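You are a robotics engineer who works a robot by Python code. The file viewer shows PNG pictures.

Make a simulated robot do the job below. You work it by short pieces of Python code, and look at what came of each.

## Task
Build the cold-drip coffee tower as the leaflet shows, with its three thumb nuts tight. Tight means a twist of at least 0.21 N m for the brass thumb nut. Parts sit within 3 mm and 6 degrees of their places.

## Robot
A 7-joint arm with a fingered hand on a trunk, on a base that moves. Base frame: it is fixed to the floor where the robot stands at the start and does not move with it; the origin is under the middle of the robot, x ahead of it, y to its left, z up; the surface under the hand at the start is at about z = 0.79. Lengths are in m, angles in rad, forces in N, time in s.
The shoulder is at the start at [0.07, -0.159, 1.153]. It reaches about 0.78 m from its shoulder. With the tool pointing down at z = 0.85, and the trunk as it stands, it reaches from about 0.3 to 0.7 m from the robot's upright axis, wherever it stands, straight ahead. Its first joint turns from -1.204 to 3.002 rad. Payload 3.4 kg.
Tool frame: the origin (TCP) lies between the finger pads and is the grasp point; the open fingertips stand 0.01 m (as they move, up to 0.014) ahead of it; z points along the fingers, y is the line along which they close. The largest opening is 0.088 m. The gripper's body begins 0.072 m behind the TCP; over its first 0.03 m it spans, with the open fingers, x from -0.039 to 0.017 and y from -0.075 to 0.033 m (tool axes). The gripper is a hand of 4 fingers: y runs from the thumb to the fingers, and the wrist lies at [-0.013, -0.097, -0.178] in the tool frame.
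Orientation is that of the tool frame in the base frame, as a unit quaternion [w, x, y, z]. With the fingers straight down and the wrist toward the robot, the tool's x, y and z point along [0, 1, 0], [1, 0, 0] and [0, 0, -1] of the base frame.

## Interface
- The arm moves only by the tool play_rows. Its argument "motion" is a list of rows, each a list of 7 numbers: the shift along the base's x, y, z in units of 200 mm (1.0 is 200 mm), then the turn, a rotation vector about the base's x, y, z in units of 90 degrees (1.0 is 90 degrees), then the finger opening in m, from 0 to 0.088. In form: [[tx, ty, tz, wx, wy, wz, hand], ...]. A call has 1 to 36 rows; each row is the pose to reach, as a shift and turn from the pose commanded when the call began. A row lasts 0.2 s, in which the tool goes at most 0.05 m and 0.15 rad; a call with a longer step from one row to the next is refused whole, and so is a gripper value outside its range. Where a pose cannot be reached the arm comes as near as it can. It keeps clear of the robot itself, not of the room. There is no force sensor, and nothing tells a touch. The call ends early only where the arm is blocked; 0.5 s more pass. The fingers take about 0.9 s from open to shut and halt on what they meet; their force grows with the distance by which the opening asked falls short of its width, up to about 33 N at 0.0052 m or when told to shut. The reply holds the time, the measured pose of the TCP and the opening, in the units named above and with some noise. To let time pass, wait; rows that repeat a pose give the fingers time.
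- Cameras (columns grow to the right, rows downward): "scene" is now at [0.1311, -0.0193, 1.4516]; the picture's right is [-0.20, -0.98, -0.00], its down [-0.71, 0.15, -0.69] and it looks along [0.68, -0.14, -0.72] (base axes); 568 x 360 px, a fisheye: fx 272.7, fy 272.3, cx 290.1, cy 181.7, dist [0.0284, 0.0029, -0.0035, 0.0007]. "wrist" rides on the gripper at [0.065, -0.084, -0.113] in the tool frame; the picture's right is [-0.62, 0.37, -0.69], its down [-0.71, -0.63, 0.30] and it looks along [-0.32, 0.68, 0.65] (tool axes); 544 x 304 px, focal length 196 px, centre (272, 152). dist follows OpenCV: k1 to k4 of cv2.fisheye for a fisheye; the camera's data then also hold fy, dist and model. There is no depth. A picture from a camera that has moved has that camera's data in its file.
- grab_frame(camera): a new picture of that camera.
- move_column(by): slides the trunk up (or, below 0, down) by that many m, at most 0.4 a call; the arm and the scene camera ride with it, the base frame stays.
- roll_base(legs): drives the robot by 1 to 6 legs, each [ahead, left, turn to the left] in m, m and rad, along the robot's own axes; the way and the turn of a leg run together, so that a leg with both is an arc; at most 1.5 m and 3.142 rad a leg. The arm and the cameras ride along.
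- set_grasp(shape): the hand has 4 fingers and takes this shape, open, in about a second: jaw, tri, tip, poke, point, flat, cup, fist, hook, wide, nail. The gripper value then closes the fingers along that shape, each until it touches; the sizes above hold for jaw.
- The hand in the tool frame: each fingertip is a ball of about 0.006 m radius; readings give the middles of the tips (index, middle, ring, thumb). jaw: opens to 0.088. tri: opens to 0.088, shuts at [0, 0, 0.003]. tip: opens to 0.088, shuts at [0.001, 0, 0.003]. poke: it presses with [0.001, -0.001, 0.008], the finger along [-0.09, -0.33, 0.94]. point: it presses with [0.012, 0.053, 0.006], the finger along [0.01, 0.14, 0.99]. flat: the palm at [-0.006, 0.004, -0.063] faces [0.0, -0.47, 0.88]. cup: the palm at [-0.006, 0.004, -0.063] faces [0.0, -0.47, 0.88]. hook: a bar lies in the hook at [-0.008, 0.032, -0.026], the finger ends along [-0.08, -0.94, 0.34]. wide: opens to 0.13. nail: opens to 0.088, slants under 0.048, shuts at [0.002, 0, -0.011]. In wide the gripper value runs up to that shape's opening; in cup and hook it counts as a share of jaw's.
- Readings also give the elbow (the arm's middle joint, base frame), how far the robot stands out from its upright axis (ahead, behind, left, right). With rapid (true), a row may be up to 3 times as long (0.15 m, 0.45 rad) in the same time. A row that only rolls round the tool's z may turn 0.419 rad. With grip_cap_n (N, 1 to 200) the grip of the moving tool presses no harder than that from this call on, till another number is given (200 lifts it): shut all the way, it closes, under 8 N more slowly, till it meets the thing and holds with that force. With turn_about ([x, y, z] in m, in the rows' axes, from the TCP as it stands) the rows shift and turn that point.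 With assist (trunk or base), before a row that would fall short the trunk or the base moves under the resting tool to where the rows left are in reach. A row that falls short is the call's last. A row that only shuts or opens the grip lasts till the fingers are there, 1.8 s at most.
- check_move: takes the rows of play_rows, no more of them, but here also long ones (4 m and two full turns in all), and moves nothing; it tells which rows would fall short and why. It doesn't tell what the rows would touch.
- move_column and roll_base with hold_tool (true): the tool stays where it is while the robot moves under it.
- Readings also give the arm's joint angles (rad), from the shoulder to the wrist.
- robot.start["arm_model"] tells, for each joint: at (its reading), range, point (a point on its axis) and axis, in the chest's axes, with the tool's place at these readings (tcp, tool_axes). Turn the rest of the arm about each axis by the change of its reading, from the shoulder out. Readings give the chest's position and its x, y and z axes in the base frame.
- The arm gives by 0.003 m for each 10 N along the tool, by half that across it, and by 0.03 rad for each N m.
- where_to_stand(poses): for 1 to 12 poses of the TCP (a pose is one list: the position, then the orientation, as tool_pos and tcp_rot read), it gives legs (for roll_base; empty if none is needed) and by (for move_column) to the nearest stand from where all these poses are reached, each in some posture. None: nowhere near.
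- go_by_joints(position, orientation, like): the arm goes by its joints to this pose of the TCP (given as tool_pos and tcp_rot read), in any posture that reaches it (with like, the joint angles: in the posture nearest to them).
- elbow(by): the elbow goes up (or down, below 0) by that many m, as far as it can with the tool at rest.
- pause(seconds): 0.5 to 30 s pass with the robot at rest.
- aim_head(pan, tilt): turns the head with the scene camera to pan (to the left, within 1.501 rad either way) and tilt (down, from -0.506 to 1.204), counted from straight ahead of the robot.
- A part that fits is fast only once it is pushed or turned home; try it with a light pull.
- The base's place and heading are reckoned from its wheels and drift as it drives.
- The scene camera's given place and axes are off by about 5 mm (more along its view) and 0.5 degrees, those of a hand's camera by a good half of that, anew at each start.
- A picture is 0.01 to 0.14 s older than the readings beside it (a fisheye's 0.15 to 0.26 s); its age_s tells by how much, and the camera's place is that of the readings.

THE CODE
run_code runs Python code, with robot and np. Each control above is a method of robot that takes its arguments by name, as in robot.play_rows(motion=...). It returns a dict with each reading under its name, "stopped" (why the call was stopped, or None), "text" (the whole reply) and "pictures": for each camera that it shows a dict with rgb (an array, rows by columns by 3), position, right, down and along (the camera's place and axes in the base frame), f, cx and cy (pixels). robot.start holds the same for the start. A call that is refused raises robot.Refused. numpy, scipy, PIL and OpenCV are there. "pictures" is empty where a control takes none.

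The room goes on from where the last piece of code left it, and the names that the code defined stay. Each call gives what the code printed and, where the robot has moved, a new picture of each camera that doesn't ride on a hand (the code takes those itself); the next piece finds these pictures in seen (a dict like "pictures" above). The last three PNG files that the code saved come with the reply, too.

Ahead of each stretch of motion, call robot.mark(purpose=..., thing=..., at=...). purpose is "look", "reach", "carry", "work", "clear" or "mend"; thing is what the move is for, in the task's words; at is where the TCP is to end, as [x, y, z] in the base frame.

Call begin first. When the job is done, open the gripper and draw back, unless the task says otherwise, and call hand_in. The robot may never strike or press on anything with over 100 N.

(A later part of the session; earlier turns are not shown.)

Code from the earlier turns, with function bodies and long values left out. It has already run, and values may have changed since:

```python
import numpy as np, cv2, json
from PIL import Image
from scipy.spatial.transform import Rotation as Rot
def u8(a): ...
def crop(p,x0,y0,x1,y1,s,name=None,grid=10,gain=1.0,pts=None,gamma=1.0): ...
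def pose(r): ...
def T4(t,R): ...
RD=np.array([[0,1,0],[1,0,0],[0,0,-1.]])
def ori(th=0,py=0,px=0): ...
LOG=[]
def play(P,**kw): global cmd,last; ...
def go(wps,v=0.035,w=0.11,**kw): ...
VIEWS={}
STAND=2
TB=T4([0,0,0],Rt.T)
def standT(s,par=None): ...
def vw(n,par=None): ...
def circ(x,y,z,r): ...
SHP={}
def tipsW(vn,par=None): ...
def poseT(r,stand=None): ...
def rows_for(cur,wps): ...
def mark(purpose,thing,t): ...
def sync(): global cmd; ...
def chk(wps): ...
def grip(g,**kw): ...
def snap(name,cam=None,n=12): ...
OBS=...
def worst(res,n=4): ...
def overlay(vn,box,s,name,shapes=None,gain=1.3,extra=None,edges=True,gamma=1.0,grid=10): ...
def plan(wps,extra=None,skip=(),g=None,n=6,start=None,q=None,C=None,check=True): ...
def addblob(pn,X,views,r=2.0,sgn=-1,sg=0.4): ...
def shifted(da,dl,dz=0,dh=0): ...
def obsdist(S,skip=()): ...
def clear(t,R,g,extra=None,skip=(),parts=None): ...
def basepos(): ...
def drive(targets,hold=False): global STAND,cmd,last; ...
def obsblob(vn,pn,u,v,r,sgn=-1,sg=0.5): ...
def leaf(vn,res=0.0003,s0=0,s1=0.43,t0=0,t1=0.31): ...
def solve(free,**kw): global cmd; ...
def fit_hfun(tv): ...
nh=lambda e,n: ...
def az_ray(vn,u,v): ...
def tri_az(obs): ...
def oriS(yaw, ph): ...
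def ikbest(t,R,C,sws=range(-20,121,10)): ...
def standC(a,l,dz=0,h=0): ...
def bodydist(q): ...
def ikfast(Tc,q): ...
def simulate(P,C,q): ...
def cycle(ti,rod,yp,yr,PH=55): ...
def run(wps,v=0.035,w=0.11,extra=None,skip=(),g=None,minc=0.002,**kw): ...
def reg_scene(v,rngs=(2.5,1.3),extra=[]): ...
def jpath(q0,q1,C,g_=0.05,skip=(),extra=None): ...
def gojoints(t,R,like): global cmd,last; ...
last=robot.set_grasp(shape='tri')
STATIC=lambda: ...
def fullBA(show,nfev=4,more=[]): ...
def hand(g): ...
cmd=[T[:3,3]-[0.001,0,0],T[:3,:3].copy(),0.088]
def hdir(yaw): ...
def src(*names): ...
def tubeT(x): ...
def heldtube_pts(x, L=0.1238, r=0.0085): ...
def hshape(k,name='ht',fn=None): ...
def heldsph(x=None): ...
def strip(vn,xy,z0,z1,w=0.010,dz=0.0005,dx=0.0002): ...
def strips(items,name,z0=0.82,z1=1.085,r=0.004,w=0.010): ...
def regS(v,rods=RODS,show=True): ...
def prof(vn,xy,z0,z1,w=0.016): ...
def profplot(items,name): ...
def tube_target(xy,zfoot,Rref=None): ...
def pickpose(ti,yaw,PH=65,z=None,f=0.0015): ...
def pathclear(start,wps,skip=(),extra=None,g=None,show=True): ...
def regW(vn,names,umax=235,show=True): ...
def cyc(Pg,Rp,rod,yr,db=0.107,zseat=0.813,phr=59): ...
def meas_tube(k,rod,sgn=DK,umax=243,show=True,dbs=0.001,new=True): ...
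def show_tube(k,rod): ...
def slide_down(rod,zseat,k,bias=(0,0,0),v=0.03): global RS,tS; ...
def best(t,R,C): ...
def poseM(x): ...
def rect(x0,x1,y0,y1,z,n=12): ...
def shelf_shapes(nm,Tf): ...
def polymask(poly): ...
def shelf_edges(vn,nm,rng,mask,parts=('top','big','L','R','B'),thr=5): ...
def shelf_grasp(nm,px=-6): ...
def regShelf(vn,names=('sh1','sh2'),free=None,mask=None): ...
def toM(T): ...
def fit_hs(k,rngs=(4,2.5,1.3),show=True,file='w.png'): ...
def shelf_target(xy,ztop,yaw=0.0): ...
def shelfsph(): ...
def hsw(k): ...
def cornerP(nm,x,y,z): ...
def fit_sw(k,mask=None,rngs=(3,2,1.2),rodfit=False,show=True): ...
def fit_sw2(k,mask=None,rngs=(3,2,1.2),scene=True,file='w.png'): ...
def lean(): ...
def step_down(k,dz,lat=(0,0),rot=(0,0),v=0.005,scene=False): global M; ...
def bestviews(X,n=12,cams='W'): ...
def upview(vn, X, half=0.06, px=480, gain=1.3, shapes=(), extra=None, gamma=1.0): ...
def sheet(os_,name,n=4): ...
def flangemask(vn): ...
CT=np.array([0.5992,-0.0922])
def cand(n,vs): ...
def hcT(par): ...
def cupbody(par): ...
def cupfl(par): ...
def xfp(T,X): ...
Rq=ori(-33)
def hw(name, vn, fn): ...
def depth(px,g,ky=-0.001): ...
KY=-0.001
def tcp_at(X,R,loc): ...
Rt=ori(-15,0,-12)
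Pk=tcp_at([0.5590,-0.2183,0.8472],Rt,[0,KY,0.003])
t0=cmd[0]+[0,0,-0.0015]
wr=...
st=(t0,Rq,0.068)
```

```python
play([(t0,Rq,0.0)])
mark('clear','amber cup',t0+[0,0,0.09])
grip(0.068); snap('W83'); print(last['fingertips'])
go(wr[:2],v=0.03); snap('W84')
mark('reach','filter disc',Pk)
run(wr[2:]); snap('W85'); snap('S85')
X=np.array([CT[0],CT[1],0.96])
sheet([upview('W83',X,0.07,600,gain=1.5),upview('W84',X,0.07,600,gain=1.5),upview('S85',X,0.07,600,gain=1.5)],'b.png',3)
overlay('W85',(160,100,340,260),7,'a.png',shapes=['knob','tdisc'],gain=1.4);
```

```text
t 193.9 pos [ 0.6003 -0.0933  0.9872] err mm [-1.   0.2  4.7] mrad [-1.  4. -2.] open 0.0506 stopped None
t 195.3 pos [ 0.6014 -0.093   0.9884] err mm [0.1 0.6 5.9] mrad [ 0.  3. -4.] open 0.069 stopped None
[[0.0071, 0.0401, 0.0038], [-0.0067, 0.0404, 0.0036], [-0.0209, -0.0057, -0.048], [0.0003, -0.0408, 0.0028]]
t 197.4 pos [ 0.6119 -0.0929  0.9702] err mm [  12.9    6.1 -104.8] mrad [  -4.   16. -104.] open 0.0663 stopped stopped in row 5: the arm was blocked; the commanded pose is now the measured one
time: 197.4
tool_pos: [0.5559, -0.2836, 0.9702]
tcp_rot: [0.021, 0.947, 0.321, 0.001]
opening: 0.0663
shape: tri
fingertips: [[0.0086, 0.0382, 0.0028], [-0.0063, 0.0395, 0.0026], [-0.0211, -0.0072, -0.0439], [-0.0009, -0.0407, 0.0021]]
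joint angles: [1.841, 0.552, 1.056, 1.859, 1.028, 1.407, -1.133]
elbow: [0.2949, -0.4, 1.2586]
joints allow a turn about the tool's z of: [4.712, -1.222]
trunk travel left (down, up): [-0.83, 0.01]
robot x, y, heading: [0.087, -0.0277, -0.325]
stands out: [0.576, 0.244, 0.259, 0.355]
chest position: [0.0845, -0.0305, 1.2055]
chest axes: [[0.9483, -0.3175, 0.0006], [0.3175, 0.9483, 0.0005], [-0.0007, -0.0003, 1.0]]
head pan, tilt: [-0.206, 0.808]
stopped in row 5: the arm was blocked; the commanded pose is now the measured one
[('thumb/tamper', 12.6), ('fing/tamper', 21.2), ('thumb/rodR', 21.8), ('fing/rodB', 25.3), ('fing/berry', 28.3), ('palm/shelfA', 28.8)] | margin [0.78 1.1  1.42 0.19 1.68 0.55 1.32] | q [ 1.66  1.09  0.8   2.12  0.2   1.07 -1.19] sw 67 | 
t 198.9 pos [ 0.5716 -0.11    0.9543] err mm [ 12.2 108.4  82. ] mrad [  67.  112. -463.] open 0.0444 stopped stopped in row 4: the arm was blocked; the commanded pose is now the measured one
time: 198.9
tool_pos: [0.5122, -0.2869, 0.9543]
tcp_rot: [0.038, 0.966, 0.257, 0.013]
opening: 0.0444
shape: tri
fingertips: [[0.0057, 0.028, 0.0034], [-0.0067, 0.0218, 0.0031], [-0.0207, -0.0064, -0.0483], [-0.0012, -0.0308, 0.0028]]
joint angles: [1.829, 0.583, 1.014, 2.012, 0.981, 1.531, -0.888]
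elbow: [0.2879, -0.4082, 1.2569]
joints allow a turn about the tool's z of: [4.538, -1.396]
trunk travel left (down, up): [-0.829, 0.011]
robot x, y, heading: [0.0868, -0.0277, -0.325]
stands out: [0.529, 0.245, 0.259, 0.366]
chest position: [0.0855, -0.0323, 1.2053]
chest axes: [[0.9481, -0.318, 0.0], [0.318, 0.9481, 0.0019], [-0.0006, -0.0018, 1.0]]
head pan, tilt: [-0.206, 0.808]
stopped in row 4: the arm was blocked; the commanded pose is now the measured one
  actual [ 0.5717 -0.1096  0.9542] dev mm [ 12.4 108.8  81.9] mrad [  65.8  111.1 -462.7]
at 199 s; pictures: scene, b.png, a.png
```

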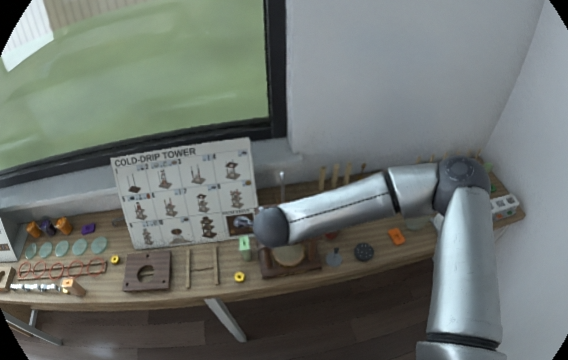

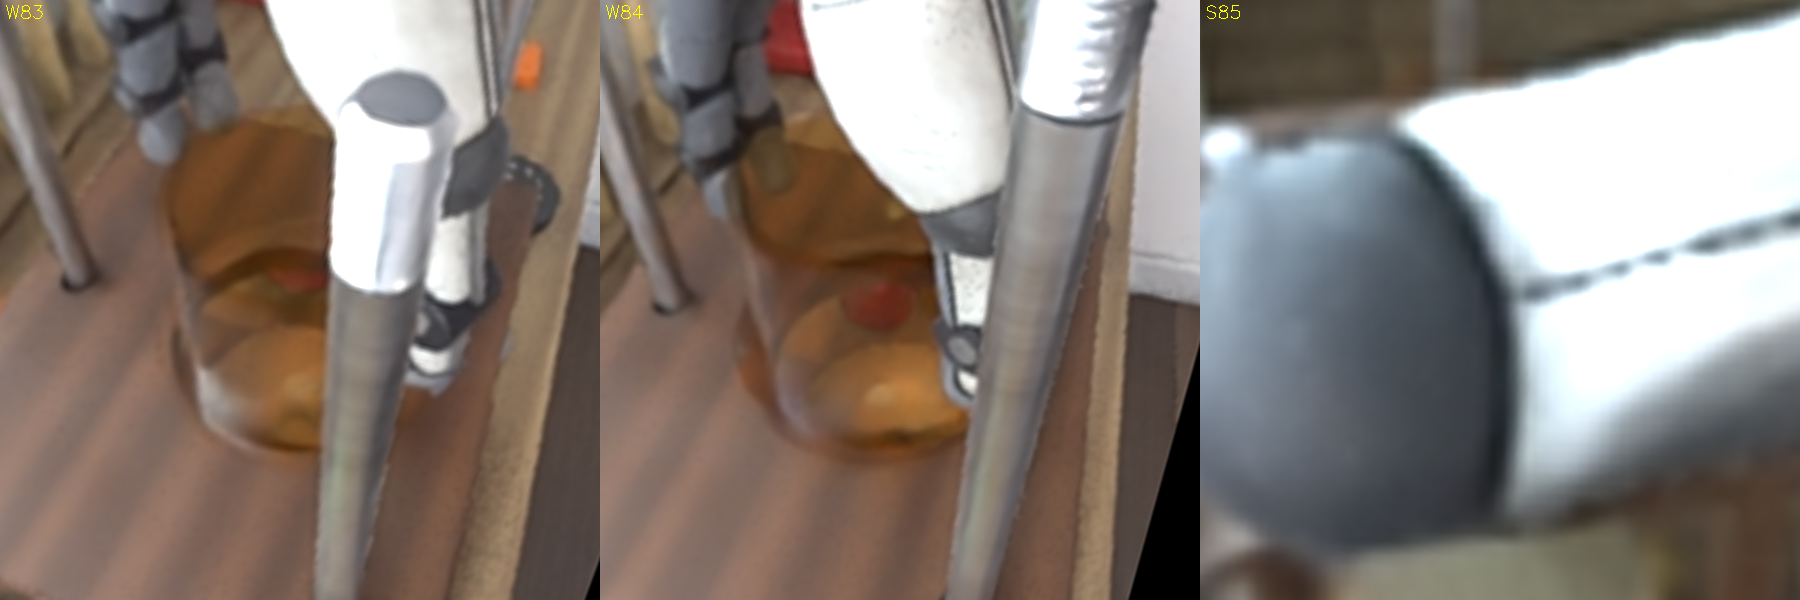

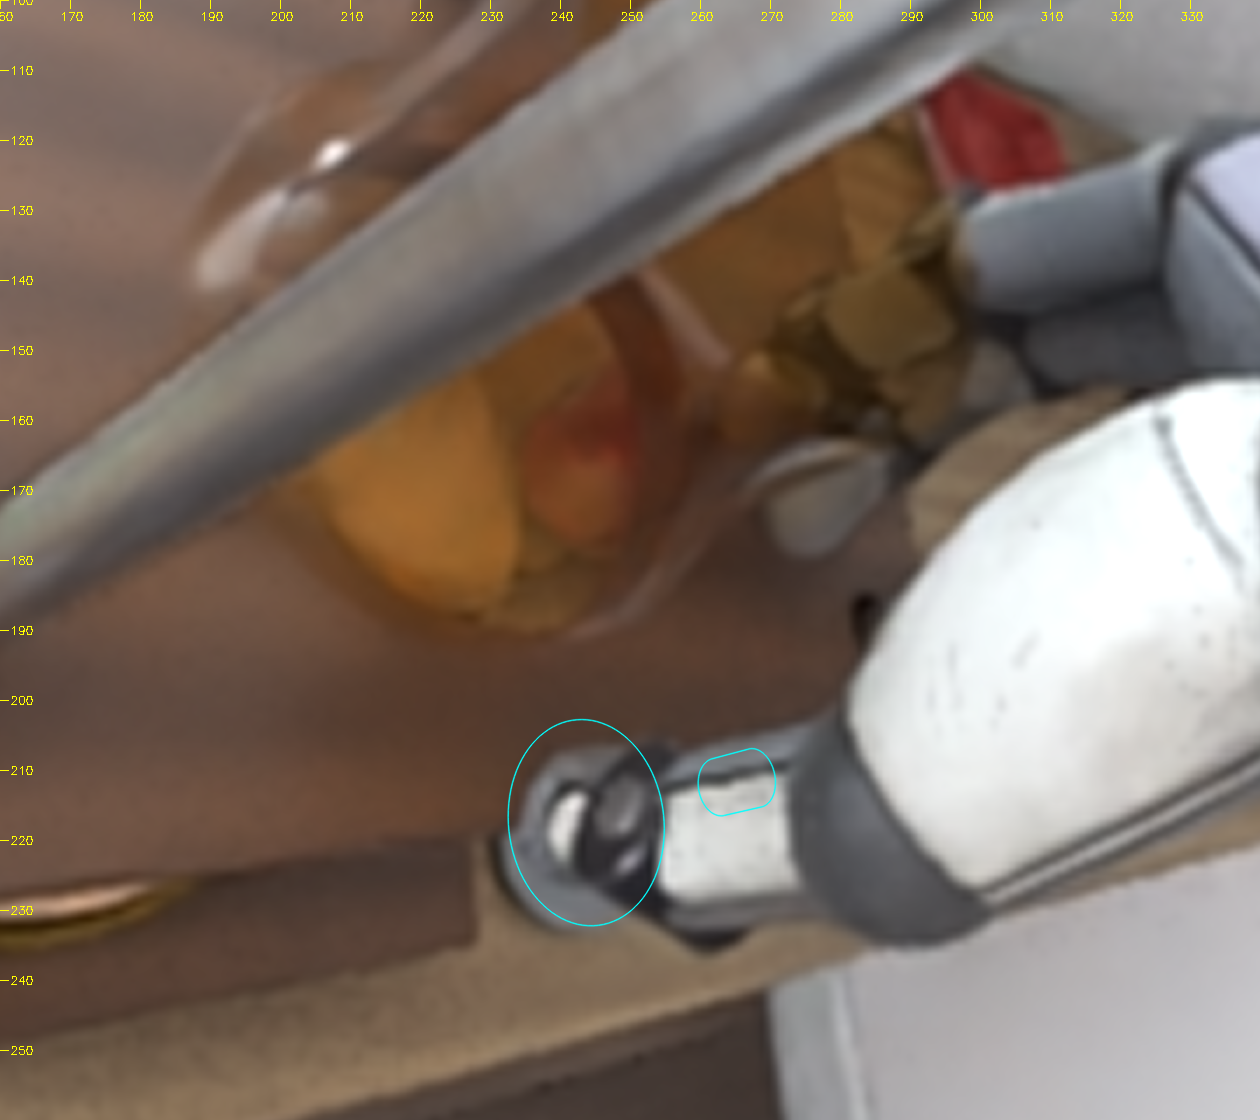

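```python
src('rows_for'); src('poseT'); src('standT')
import dis
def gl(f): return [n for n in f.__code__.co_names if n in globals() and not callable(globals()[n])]
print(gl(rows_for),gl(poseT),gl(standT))
print(TB)
a=cv2.resize(u8(VIEWS['W85']['rgb']*1.3),None,fx=3,fy=3,interpolation=cv2.INTER_CUBIC); Image.fromarray(a).save('a.png')
a=cv2.resize(u8(VIEWS['W84']['rgb']*1.3),None,fx=3,fy=3,interpolation=cv2.INTER_CUBIC); Image.fromarray(a).save('b.png')
Image.fromarray(crop(vw('S85'),220,150,380,300,8,gain=1.4,grid=10)).save('c.png')
```

```text
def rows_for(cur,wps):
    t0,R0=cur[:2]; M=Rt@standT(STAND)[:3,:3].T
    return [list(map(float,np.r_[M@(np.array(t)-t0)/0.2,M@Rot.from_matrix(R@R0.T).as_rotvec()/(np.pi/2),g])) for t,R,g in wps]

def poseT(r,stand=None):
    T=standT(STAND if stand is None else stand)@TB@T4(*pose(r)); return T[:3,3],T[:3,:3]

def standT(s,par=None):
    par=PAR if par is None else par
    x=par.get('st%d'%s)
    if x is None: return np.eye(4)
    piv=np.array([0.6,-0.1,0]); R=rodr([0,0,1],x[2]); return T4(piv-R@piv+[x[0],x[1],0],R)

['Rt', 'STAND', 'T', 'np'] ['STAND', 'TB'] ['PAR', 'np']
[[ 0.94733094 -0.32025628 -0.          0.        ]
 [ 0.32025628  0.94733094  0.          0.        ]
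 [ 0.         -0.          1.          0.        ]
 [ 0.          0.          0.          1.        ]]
at 199 s; pictures: a.png, b.png, c.png
```

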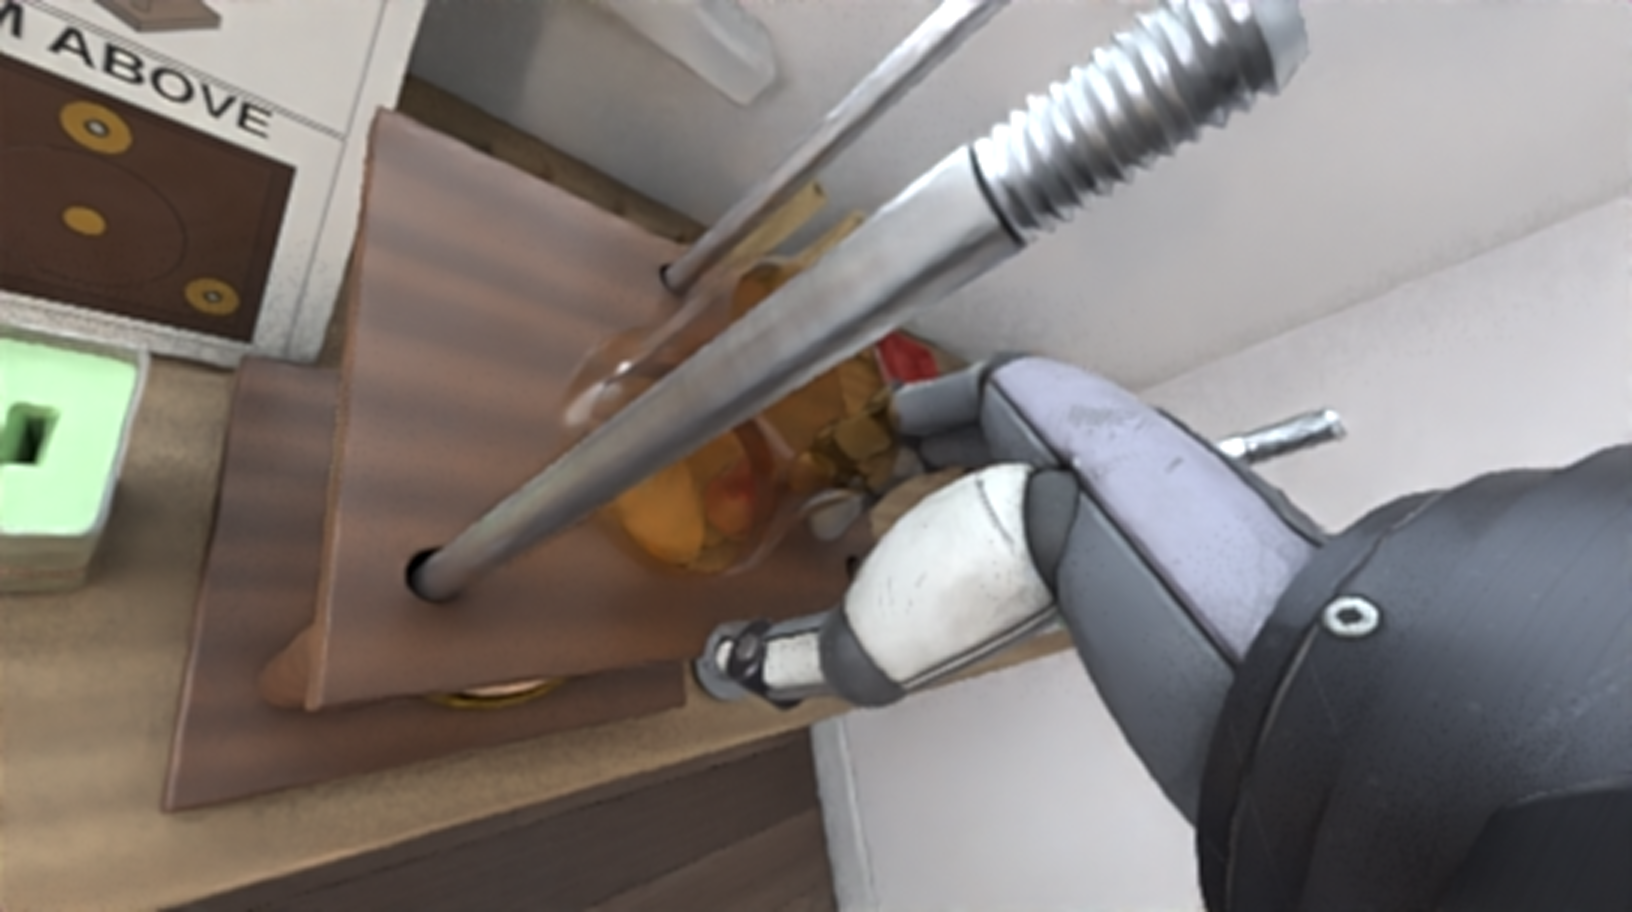

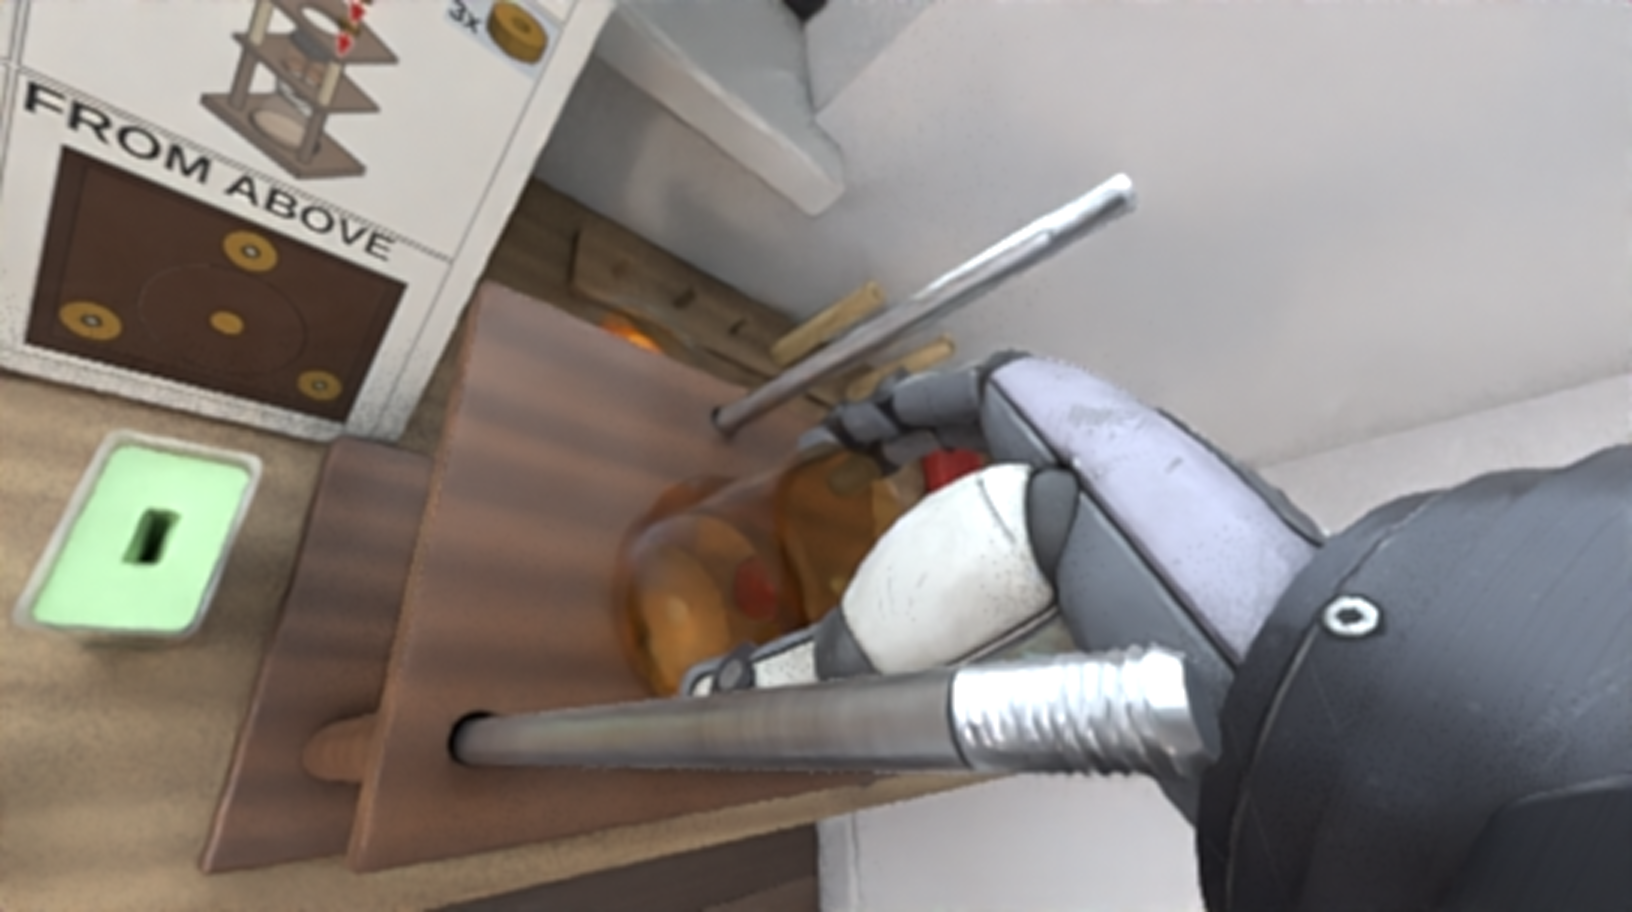

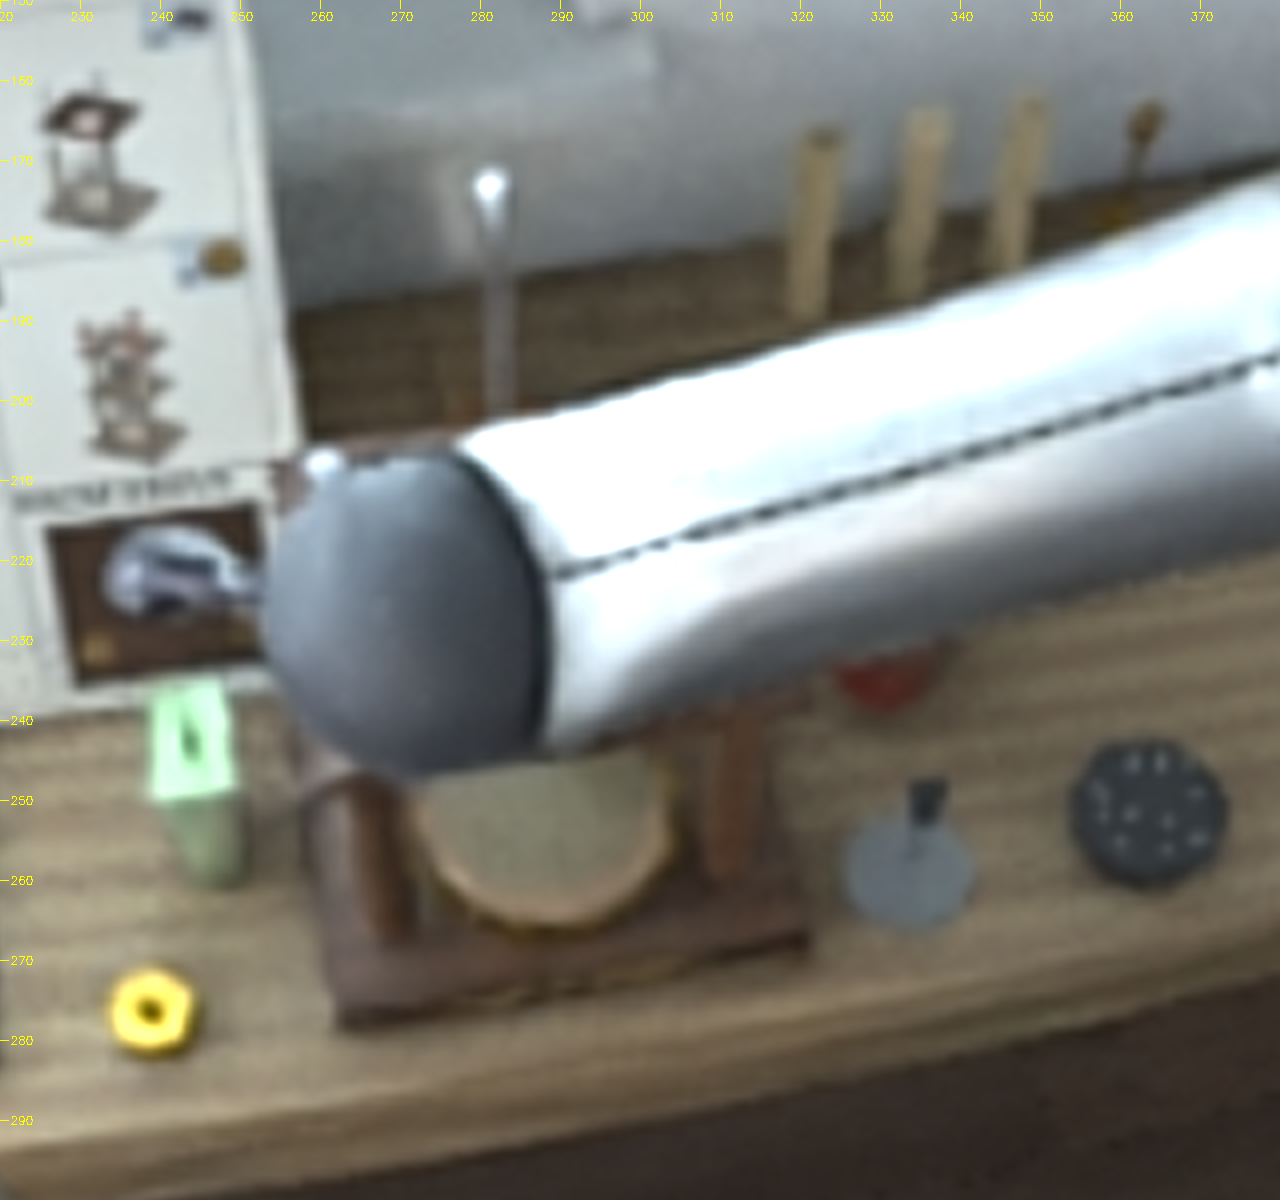

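```python
R_tamp=Rt.copy(); Rt=TB[:3,:3].T.copy()
def rows_for(cur,wps,_TBT=TB[:3,:3].T.copy()):
    t0,R0=cur[:2]; M=_TBT@standT(STAND)[:3,:3].T
    return [list(map(float,np.r_[M@(np.array(t)-t0)/0.2,M@Rot.from_matrix(R@R0.T).as_rotvec()/(np.pi/2),g])) for t,R,g in wps]
import types
def used_globals():
    out={}
    def walk(co,fn):
        for ins in dis.get_instructions(co):
            if ins.opname=='LOAD_GLOBAL' and ins.argval in globals(): out.setdefault(ins.argval,set()).add(fn)
        for c_ in co.co_consts:
            if isinstance(c_,types.CodeType): walk(c_,fn)
    for k_,f_ in list(globals().items()):
        if isinstance(f_,types.FunctionType) and f_.__globals__ is globals(): walk(f_.__code__,k_)
    for k_,(a_,f_) in SHP.items(): walk(f_.__code__,'SHP:'+k_)
    return out
UG=used_globals()
print({k:sorted(v)[:4] for k,v in UG.items() if not callable(globals()[k]) and not isinstance(globals()[k],types.ModuleType)})
print(sorted(k for k in UG if callable(globals()[k])))
```

```text
{'robot': ['actual', 'chk', 'drive', 'gojoints'], 'Rt': ['B2T', 'T2B', 'chestTT'], 'last': ['actual', 'basepos', 'chestW', 'drive'], 'PT': ['fk'], 'AXS': ['fk'], 'Q0': ['fk'], 'TCP0': ['fk'], 'RD': ['ori'], 'STAND': ['actual', 'basepos', 'chestW', 'drive'], 'TB': ['_viewT', 'basepos', 'bestcam', 'chestW'], 'LIM': ['margin', 'plan', 'simulate'], 'J2Z': ['canon'], 'cmd': ['chk', 'dev', 'drive', 'go'], 'LOG': ['play'], 'VIEWS': ['_viewT', 'bestviews', 'blob', 'enh'], 'PAR': ['SHP:hfunH', 'STATIC', '_solve', '_viewT'], 'PRI': ['_solve', 'fit_sw', 'fit_sw2', 'meas_tube'], 'MNT': ['_hand', '_hand2', 'actual', 'bestcam'], 'CS': ['SHP:tube0', 'SHP:tube1', 'SHP:tube2', 'SHP:tube3'], 'SHP': ['STATIC', 'cand', 'cyl', 'find_edges'], 'EDG': ['find_edges', 'fit_hs', 'fit_sw', 'fit_sw2'],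 'CLIP': ['find_edges', 'resid'], 'LINE': ['hshape', 'resid', 'shelf_shapes'], 'PTS': ['addpt', 'fit_sw', 'fit_sw2', 'fullBA'], 'PFN': ['STATIC', 'addpt', 'resid'], 'Mj': ['bestcam'], 'WRI': ['_hand', '_hand2', 'fl'], 'AX7': ['_hand', '_hand2', 'fl'], 'e1': ['fl'], 'e2': ['fl'], 'SHAPE': ['hand'], 'CS2': ['heldlathe', 'rodpts'], 'ZT': ['SHP:carB', 'SHP:carR', 'SHP:cupB', 'SHP:cupF'], 'OBS': ['cycle', 'obsdist'], 'H': ['basepos'], 'ROB': ['_solve'], 'ONB': ['fit_sw2', 'regS', 'reg_scene'], 'TUB': ['fullBA', 'reg_scene'], 'DK': ['regS', 'regW', 'reg_scene', 'shelf_edges'], 'LT': ['reg_scene'], 'base': ['fullBA'], 'LP': ['fullBA'], 'HL': ['SHP:ht', 'heldsph', 'hshape'], 'RS': ['slide_down'], 'tS': ['slide_down'], 'HOL': ['fit_sw', 'fit_sw2', 'shelf_edges', 'shelf_shapes'], 'HS0': ['fit_hs', 'fit_sw', 'fit_sw2', 'hsw'], 'HSs': ['fit_hs'], 'RODS': ['fit_sw', 'fit_sw2'], 'SW': ['fit_sw', 'fit_sw2'], 'CT': ['fit_sw2'], 'v': ['zlim'], 'FL': ['SHP:hcarB', 'SHP:hcarR'], 'CARP': ['SHP:car2B', 'SHP:hcarB'], 'dzH': ['SHP:fun3H', 'SHP:hfunH']}
['PchipInterpolator', 'R2q', 'Rot', 'STATIC', 'T2B', 'T4', '_hand', '_hand2', '_proj', '_solve', '_viewT', 'actual', 'addpt', 'armspheres', 'away', 'axisT', 'az_ray', 'basepos', 'bestcam', 'blob', 'bodydist', 'both', 'boxpts', 'bp', 'camR', 'camT', 'canon', 'caps', 'chestT', 'chestW', 'chk', 'circ', 'clear', 'crop', 'cupbody', 'cupfl', 'dev', 'find_edges', 'fit_sw2', 'fk', 'follow', 'gaussian_filter', 'go', 'grab', 'hand', 'hcT', 'hcat', 'hdir', 'heldtube_pts', 'hm2', 'hm3', 'hshape', 'ik', 'ikbest', 'ikfast', 'lathe', 'lean', 'map_coordinates', 'margin', 'mixT', 'obsdist', 'ori', 'oriS', 'orthoW', 'overlay', 'path', 'plan', 'play', 'pose', 'poseM', 'poseT', 'prof', 'profplot', 'proj', 'q2R', 'ray', 'rect', 'regS', 'report', 'resid', 'rodpts', 'rodr',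 'rows_for', 'run', 'se3', 'setp', 'shelf_edges', 'shelf_shapes', 'show_tube', 'snap', 'solve', 'standT', 'strip', 'swivel', 'tcp_for', 'tipsW', 'toM', 'toolT', 'toolview', 'tri', 'u8', 'viewT', 'visible', 'vw', 'worst', 'xf', 'xfp']
at 199 s; pictures: none, as the robot has not moved
```

```python
import copy as _copy
_GUARD={k:_copy.deepcopy(globals()[k]) for k in('Rt','TB','PT','AXS','Q0','TCP0','RD','MNT','Mj','WRI','AX7','LIM','H','e1','e2','CS','CS2','J2Z','HS0','DK','ZT')}
print(_GUARD['H'],_GUARD['ZT'])
class Stopped(Exception): pass
def guard():
    for k_,v_ in _GUARD.items():
        if not np.array_equal(np.array(globals()[k_]),np.array(v_)): raise RuntimeError('global changed: '+k_)
def play(P,soft=False,**kw):
    global last,cmd
    guard()
    while P:
        Q,P=P[:36],P[36:]
        rows=rows_for(cmd[:2],Q)
        # independent check: the measured pose plus the last row must give the target
        p0,R0=pose(last); rl=np.array(rows[-1]); Tp=standT(STAND)@_GUARD['TB']@T4(np.array(p0)+rl[:3]*0.2,Rot.from_rotvec(rl[3:6]*np.pi/2).as_matrix()@R0)
        if np.linalg.norm(Tp[:3,3]-Q[-1][0])>0.008 or Rot.from_matrix(Tp[:3,:3]@Q[-1][1].T).magnitude()>0.06: raise RuntimeError('rows do not lead to the target: %s'%(Tp[:3,3]-Q[-1][0]))
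        r=robot.play_rows(motion=rows,**kw); last=r
        cmd=[np.array(Q[-1][0],float),Q[-1][1],Q[-1][2]]
        t,R=poseT(r); e=t-cmd[0]; er=Rot.from_matrix(R@cmd[1].T).as_rotvec()
        LOG.append((r,[c.copy() if hasattr(c,'copy') else c for c in cmd]))
        print('t %.1f'%r['time'],'pos',t.round(4),'err mm',(e*1000).round(1),'mrad',(er*1000).round(0),'open',r['opening'],'stopped',r['stopped'])
        if r['stopped']:
            sync()
            if soft: return False
            raise Stopped(r['stopped'])
    return True
sync(); cmd[2]=0.044
print(Rot.from_matrix(cmd[1]@RD.T).as_euler('zyx',degrees=True))
print(tipsW('W85').round(4))
print(worst(clear(cmd[0],cmd[1],0.044),10))
overlay('W85',(90,0,460,250),5,'a.png',shapes=['sw.top','sw.big','sw.L','sw.B','sw.R','rodL','rodB','rodR','board'],gain=1.4)
overlay('S85',(220,150,380,300),8,'c.png',shapes=['sw.top','rodL','rodB','rodR','board','tdisc','sieve','spL','spR','tube3','tube5'],gain=1.4);
```

```text
-0.326 0.7902
  actual [ 0.5719 -0.1099  0.9541] dev mm [ 12.6 108.5  81.8] mrad [  66.   111.4 -463.6]
[-41.72240401  -3.67685968  -2.87145959]
[[ 0.5968 -0.1243  0.9531]
 [ 0.5839 -0.1295  0.9528]
 [ 0.5503 -0.1187  1.0017]
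 [ 0.5484 -0.0905  0.9489]]
[('fing/cupA', -2.3), ('palm/rodR', -2.1), ('fing/rodR', -0.6), ('thumb/shelfA', -0.1), ('fing/shelfA', 4.4), ('thumb/cupA', 10.6), ('palm/cupA', 15.5), ('fing/spR', 18.3), ('cam/rodL', 24.5), ('palm/rodL', 31.4)]
at 199 s; pictures: a.png, c.png
```

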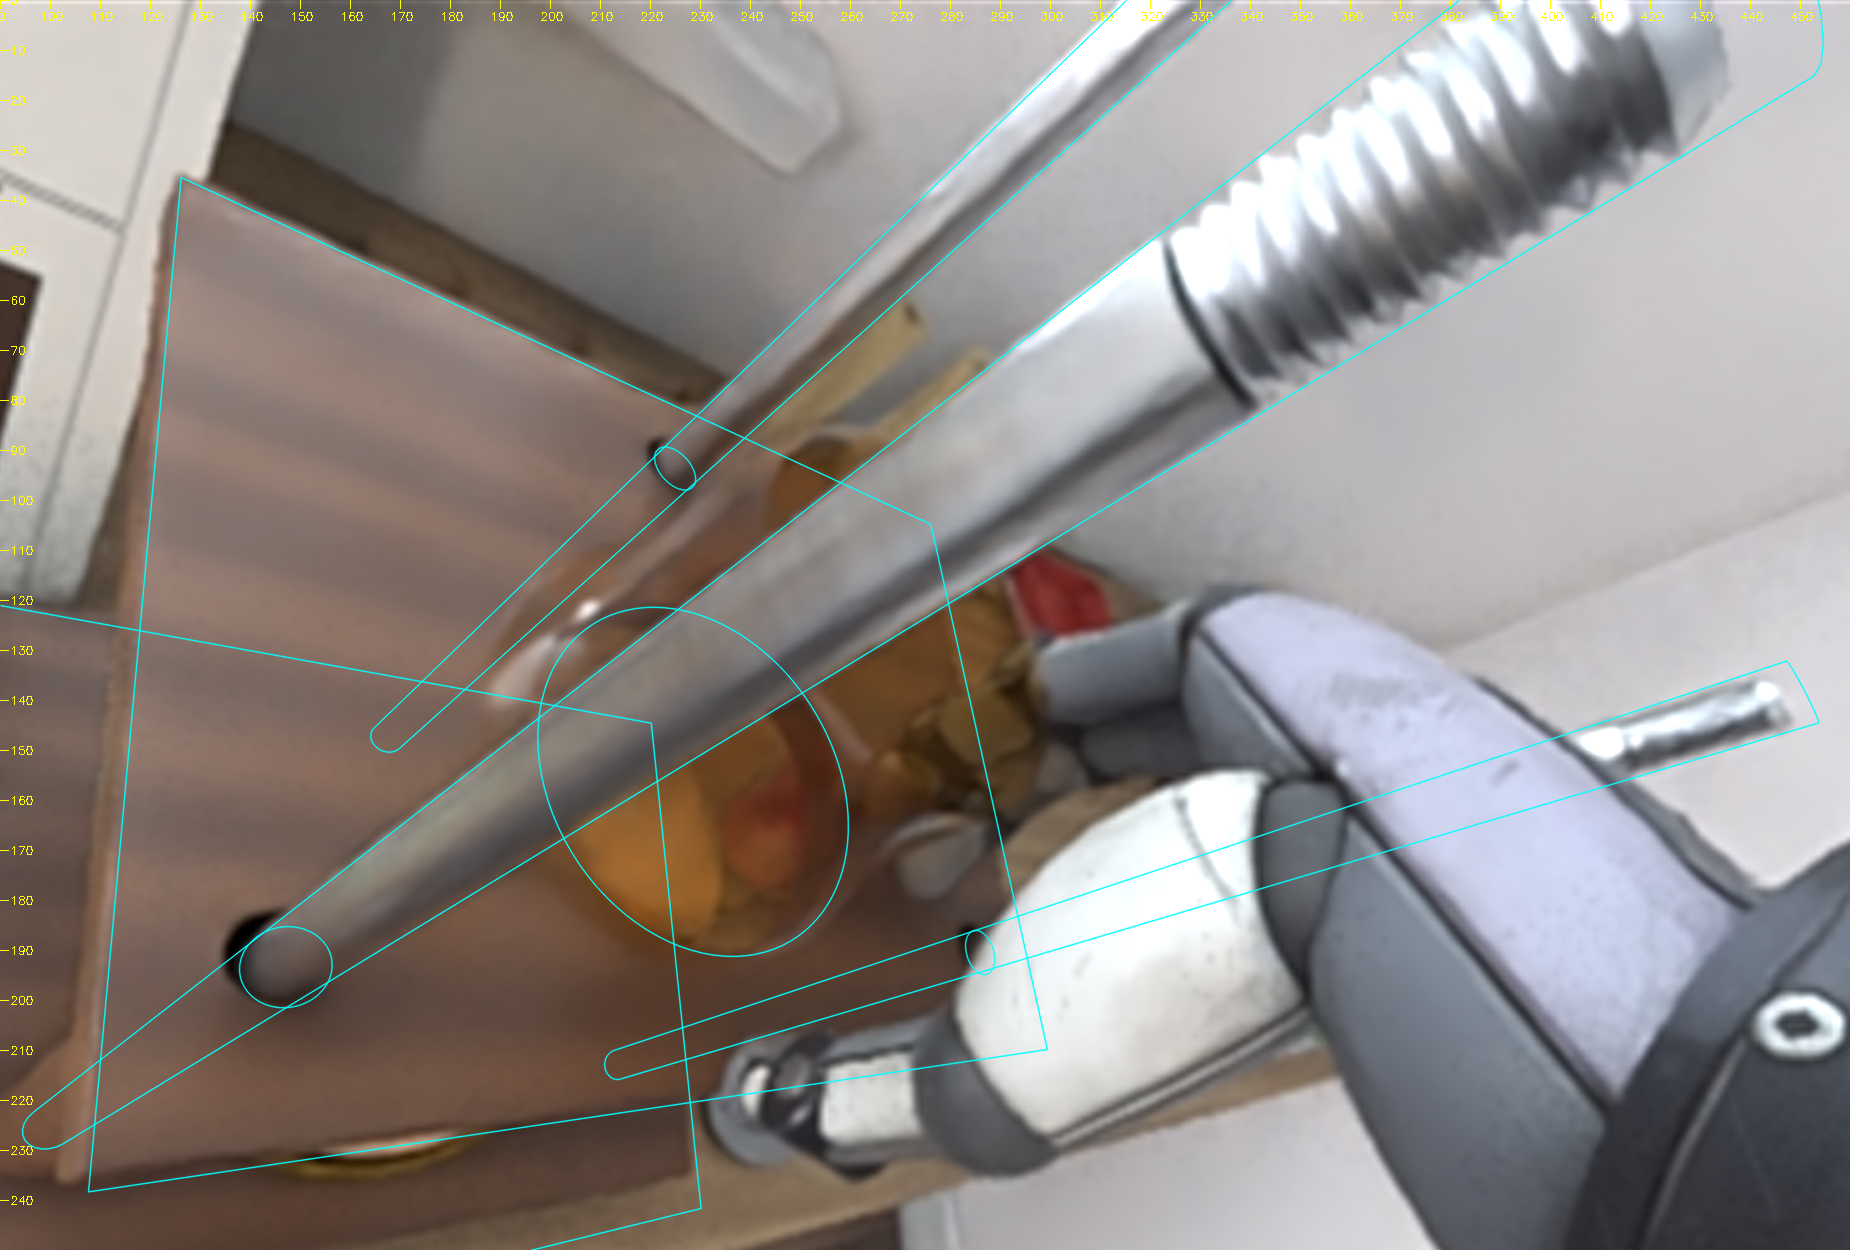

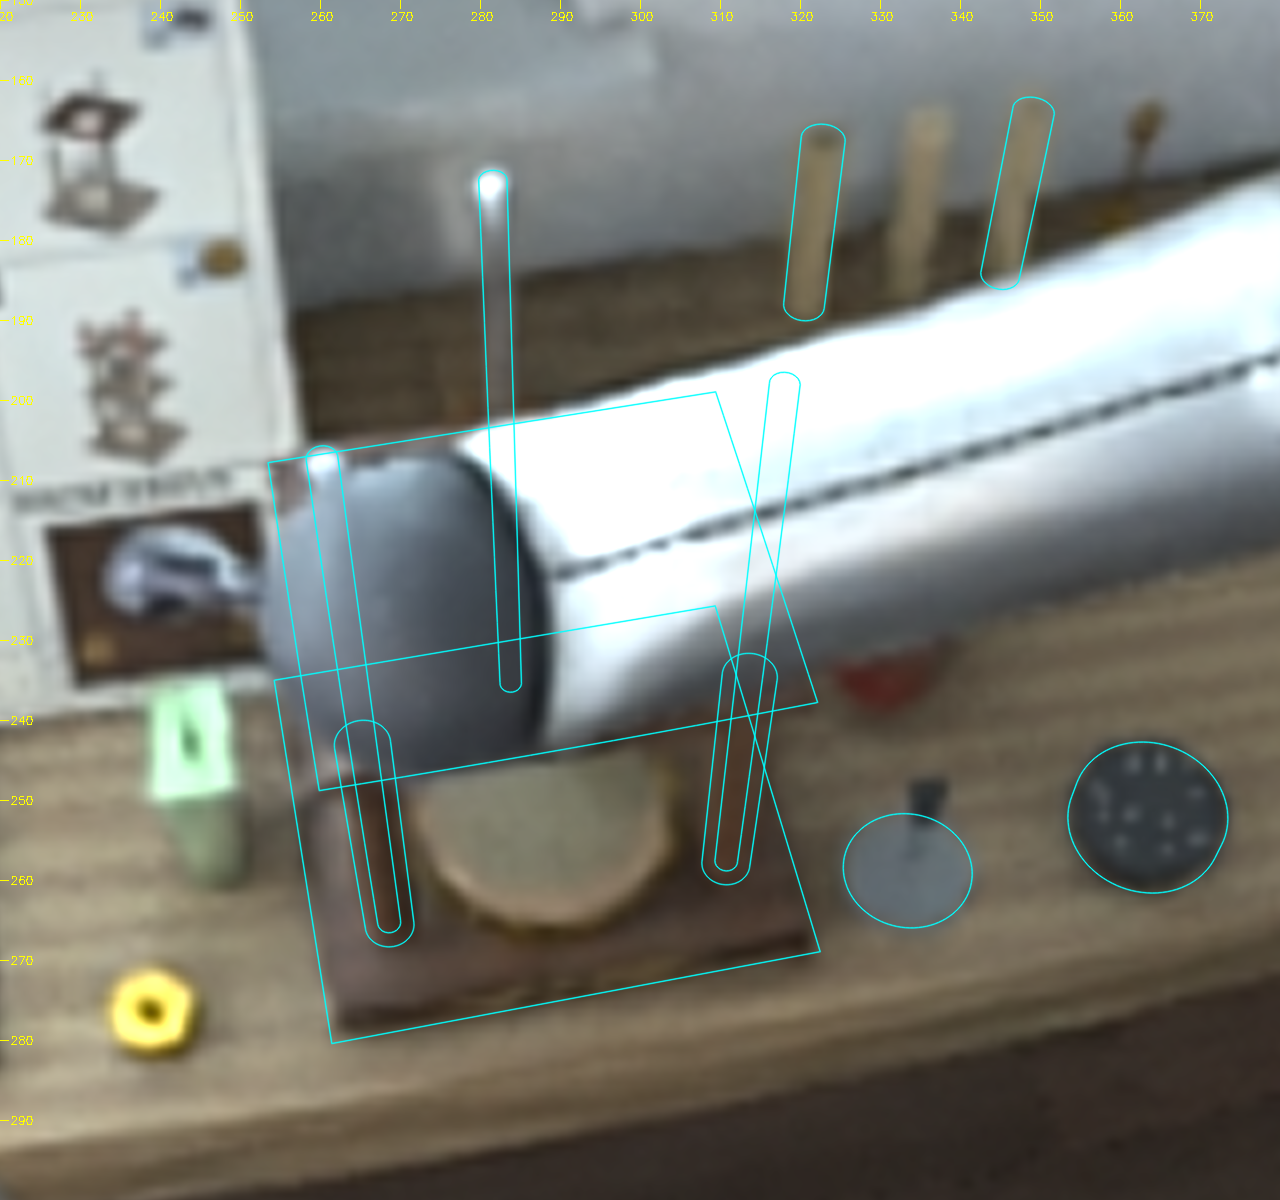

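```python
def greedy_up(t_,R_,g_,dzs,goalR=None,step=0.25,skip=('shelfA',)):
    out=[]; 
    for dz in dzs:
        bestc=None
        for dx in np.linspace(-1,1,5)*dz*step:
            for dy in np.linspace(-1,1,5)*dz*step:
                for dyaw in np.array([-1,0,1])*dz*150:
                    t2=t_+[dx,dy,dz]; R2=Rot.from_euler('z',dyaw,degrees=True).as_matrix()@R_
                    c_=clear(t2,R2,g_,skip=skip); vals=np.array(sorted(c_.values())[:8]); sc=-np.log(np.sum(np.exp(-vals/0.002)))
                    if bestc is None or sc>bestc[0]: bestc=(sc,t2,R2,c_)
        _,t_,R_,c_=bestc; out.append((t_,R_,g_)); print(t_.round(4),'yaw %.1f'%Rot.from_matrix(R_@RD.T).as_euler('zyx',degrees=True)[0],worst(c_,4))
    return out
wx=greedy_up(cmd[0],cmd[1],0.044,[0.006,0.008,0.01,0.01,0.012,0.015,0.02,0.02,0.02,0.02],step=0.3)
```

```text
[ 0.5701 -0.1099  0.9601] yaw -42.6 [('fing/cupA', -1.8), ('palm/rodR', -1.1), ('fing/rodR', -0.6), ('thumb/cupA', 13.6)]
[ 0.5677 -0.1099  0.9681] yaw -43.8 [('fing/cupA', -0.8), ('fing/rodR', 0.1), ('palm/rodR', 0.5), ('thumb/cupA', 16.7)]
[ 0.5647 -0.1099  0.9781] yaw -45.3 [('fing/cupA', 0.6), ('fing/rodR', 1.8), ('palm/rodR', 2.9), ('thumb/cupA', 19.3)]
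[ 0.5617 -0.1114  0.9881] yaw -46.8 [('fing/rodR', 3.1), ('fing/cupA', 3.7), ('palm/rodR', 4.7), ('thumb/cupA', 21.9)]
[ 0.5617 -0.1078  1.0001] yaw -48.6 [('fing/cupA', 4.4), ('fing/rodR', 4.5), ('palm/rodR', 8.0), ('thumb/cupA', 21.8)]
[ 0.5617 -0.1033  1.0151] yaw -46.4 [('fing/rodR', 9.3), ('palm/rodR', 12.6), ('fing/cupA', 16.6), ('thumb/cupA', 28.3)]
[ 0.5677 -0.0973  1.0351] yaw -43.4 [('fing/rodR', 18.1), ('palm/rodR', 26.1), ('thumb/rodL', 34.7), ('fing/cupA', 36.5)]
[ 0.5707 -0.0913  1.0551] yaw -40.4 [('fing/rodR', 27.7), ('thumb/rodL', 33.1), ('palm/rodR', 45.0), ('fing/rodB', 47.1)]
[ 0.5647 -0.0853  1.0751] yaw -37.4 [('thumb/rodL', 34.3), ('fing/rodR', 36.2), ('fing/rodB', 55.7), ('fing/rodL', 58.4)]
[ 0.5587 -0.0853  1.0951] yaw -34.4 [('fing/rodR', 42.0), ('thumb/rodL', 43.4), ('fing/rodL', 59.6), ('fing/rodB', 66.8)]
at 199 s; pictures: none, as the robot has not moved
```

```python
RZ=lambda d:Rot.from_euler('z',d,degrees=True).as_matrix()
R85=cmd[1].copy()
wx=[(np.array([0.5700,-0.1097,0.961]),RZ(-0.9)@R85,0.044),(np.array([0.5650,-0.1097,0.978]),RZ(-3.4)@R85,0.044),(np.array([0.5625,-0.1082,0.999]),RZ(-4.5)@R85,0.044),(np.array([0.565,-0.102,1.018]),RZ(-2.5)@R85,0.044)]
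pathclear(cmd,wx,skip=('shelfA',))
mark('mend','amber cup',[0.575,-0.105,1.085])
run(wx,v=0.010); snap('W86'); snap('S86')
X=np.array([CT[0],CT[1],0.96])
SHP['cupA']=([],lambda par:np.r_[circ(CT[0],CT[1],0.919,0.0275),circ(CT[0],CT[1],0.993,0.0275)]); SHP['cupAf']=([],lambda par:np.r_[circ(CT[0],CT[1],0.943,0.035),circ(CT[0],CT[1],0.947,0.035)])
sheet([upview('W86',X,0.07,900,gain=1.5),upview('W86',X,0.07,900,gain=1.5,shapes=['cupA','cupAf','sw.top','sw.B'])],'b.png',2)
```

```text
[('fing/cupA', -2), ('fing/cupA', -1), ('fing/cupA', -1), ('fing/cupA', 0), ('fing/cupA', 0), ('fing/cupA', 1), ('fing/cupA', 1), ('fing/cupA', 2), ('fing/rodR', 5), ('fing/rodR', 6), ('fing/rodR', 7), ('fing/rodR', 10)]
[('fing/cupA', -2.1), ('palm/rodR', -1.2), ('fing/rodR', -0.5), ('thumb/shelfA', 4.9), ('fing/shelfA', 9.4), ('thumb/cupA', 13.1)] | margin [1.02 0.99 1.46 0.46 1.73 0.37 2.08] | q [ 1.95  0.6   1.11  2.05  1.14  1.64 -0.93] sw 68 | 
t 202.2 pos [ 0.5674 -0.1009  1.0175] err mm [ 2.4  1.1 -0.5] mrad [8. 1. 3.] open 0.0435 stopped None
  actual [ 0.5674 -0.1     1.0177] dev mm [ 2.4  2.  -0.3] mrad [ 8.  -0.4  3.5]
at 202 s; pictures: scene, b.png
```

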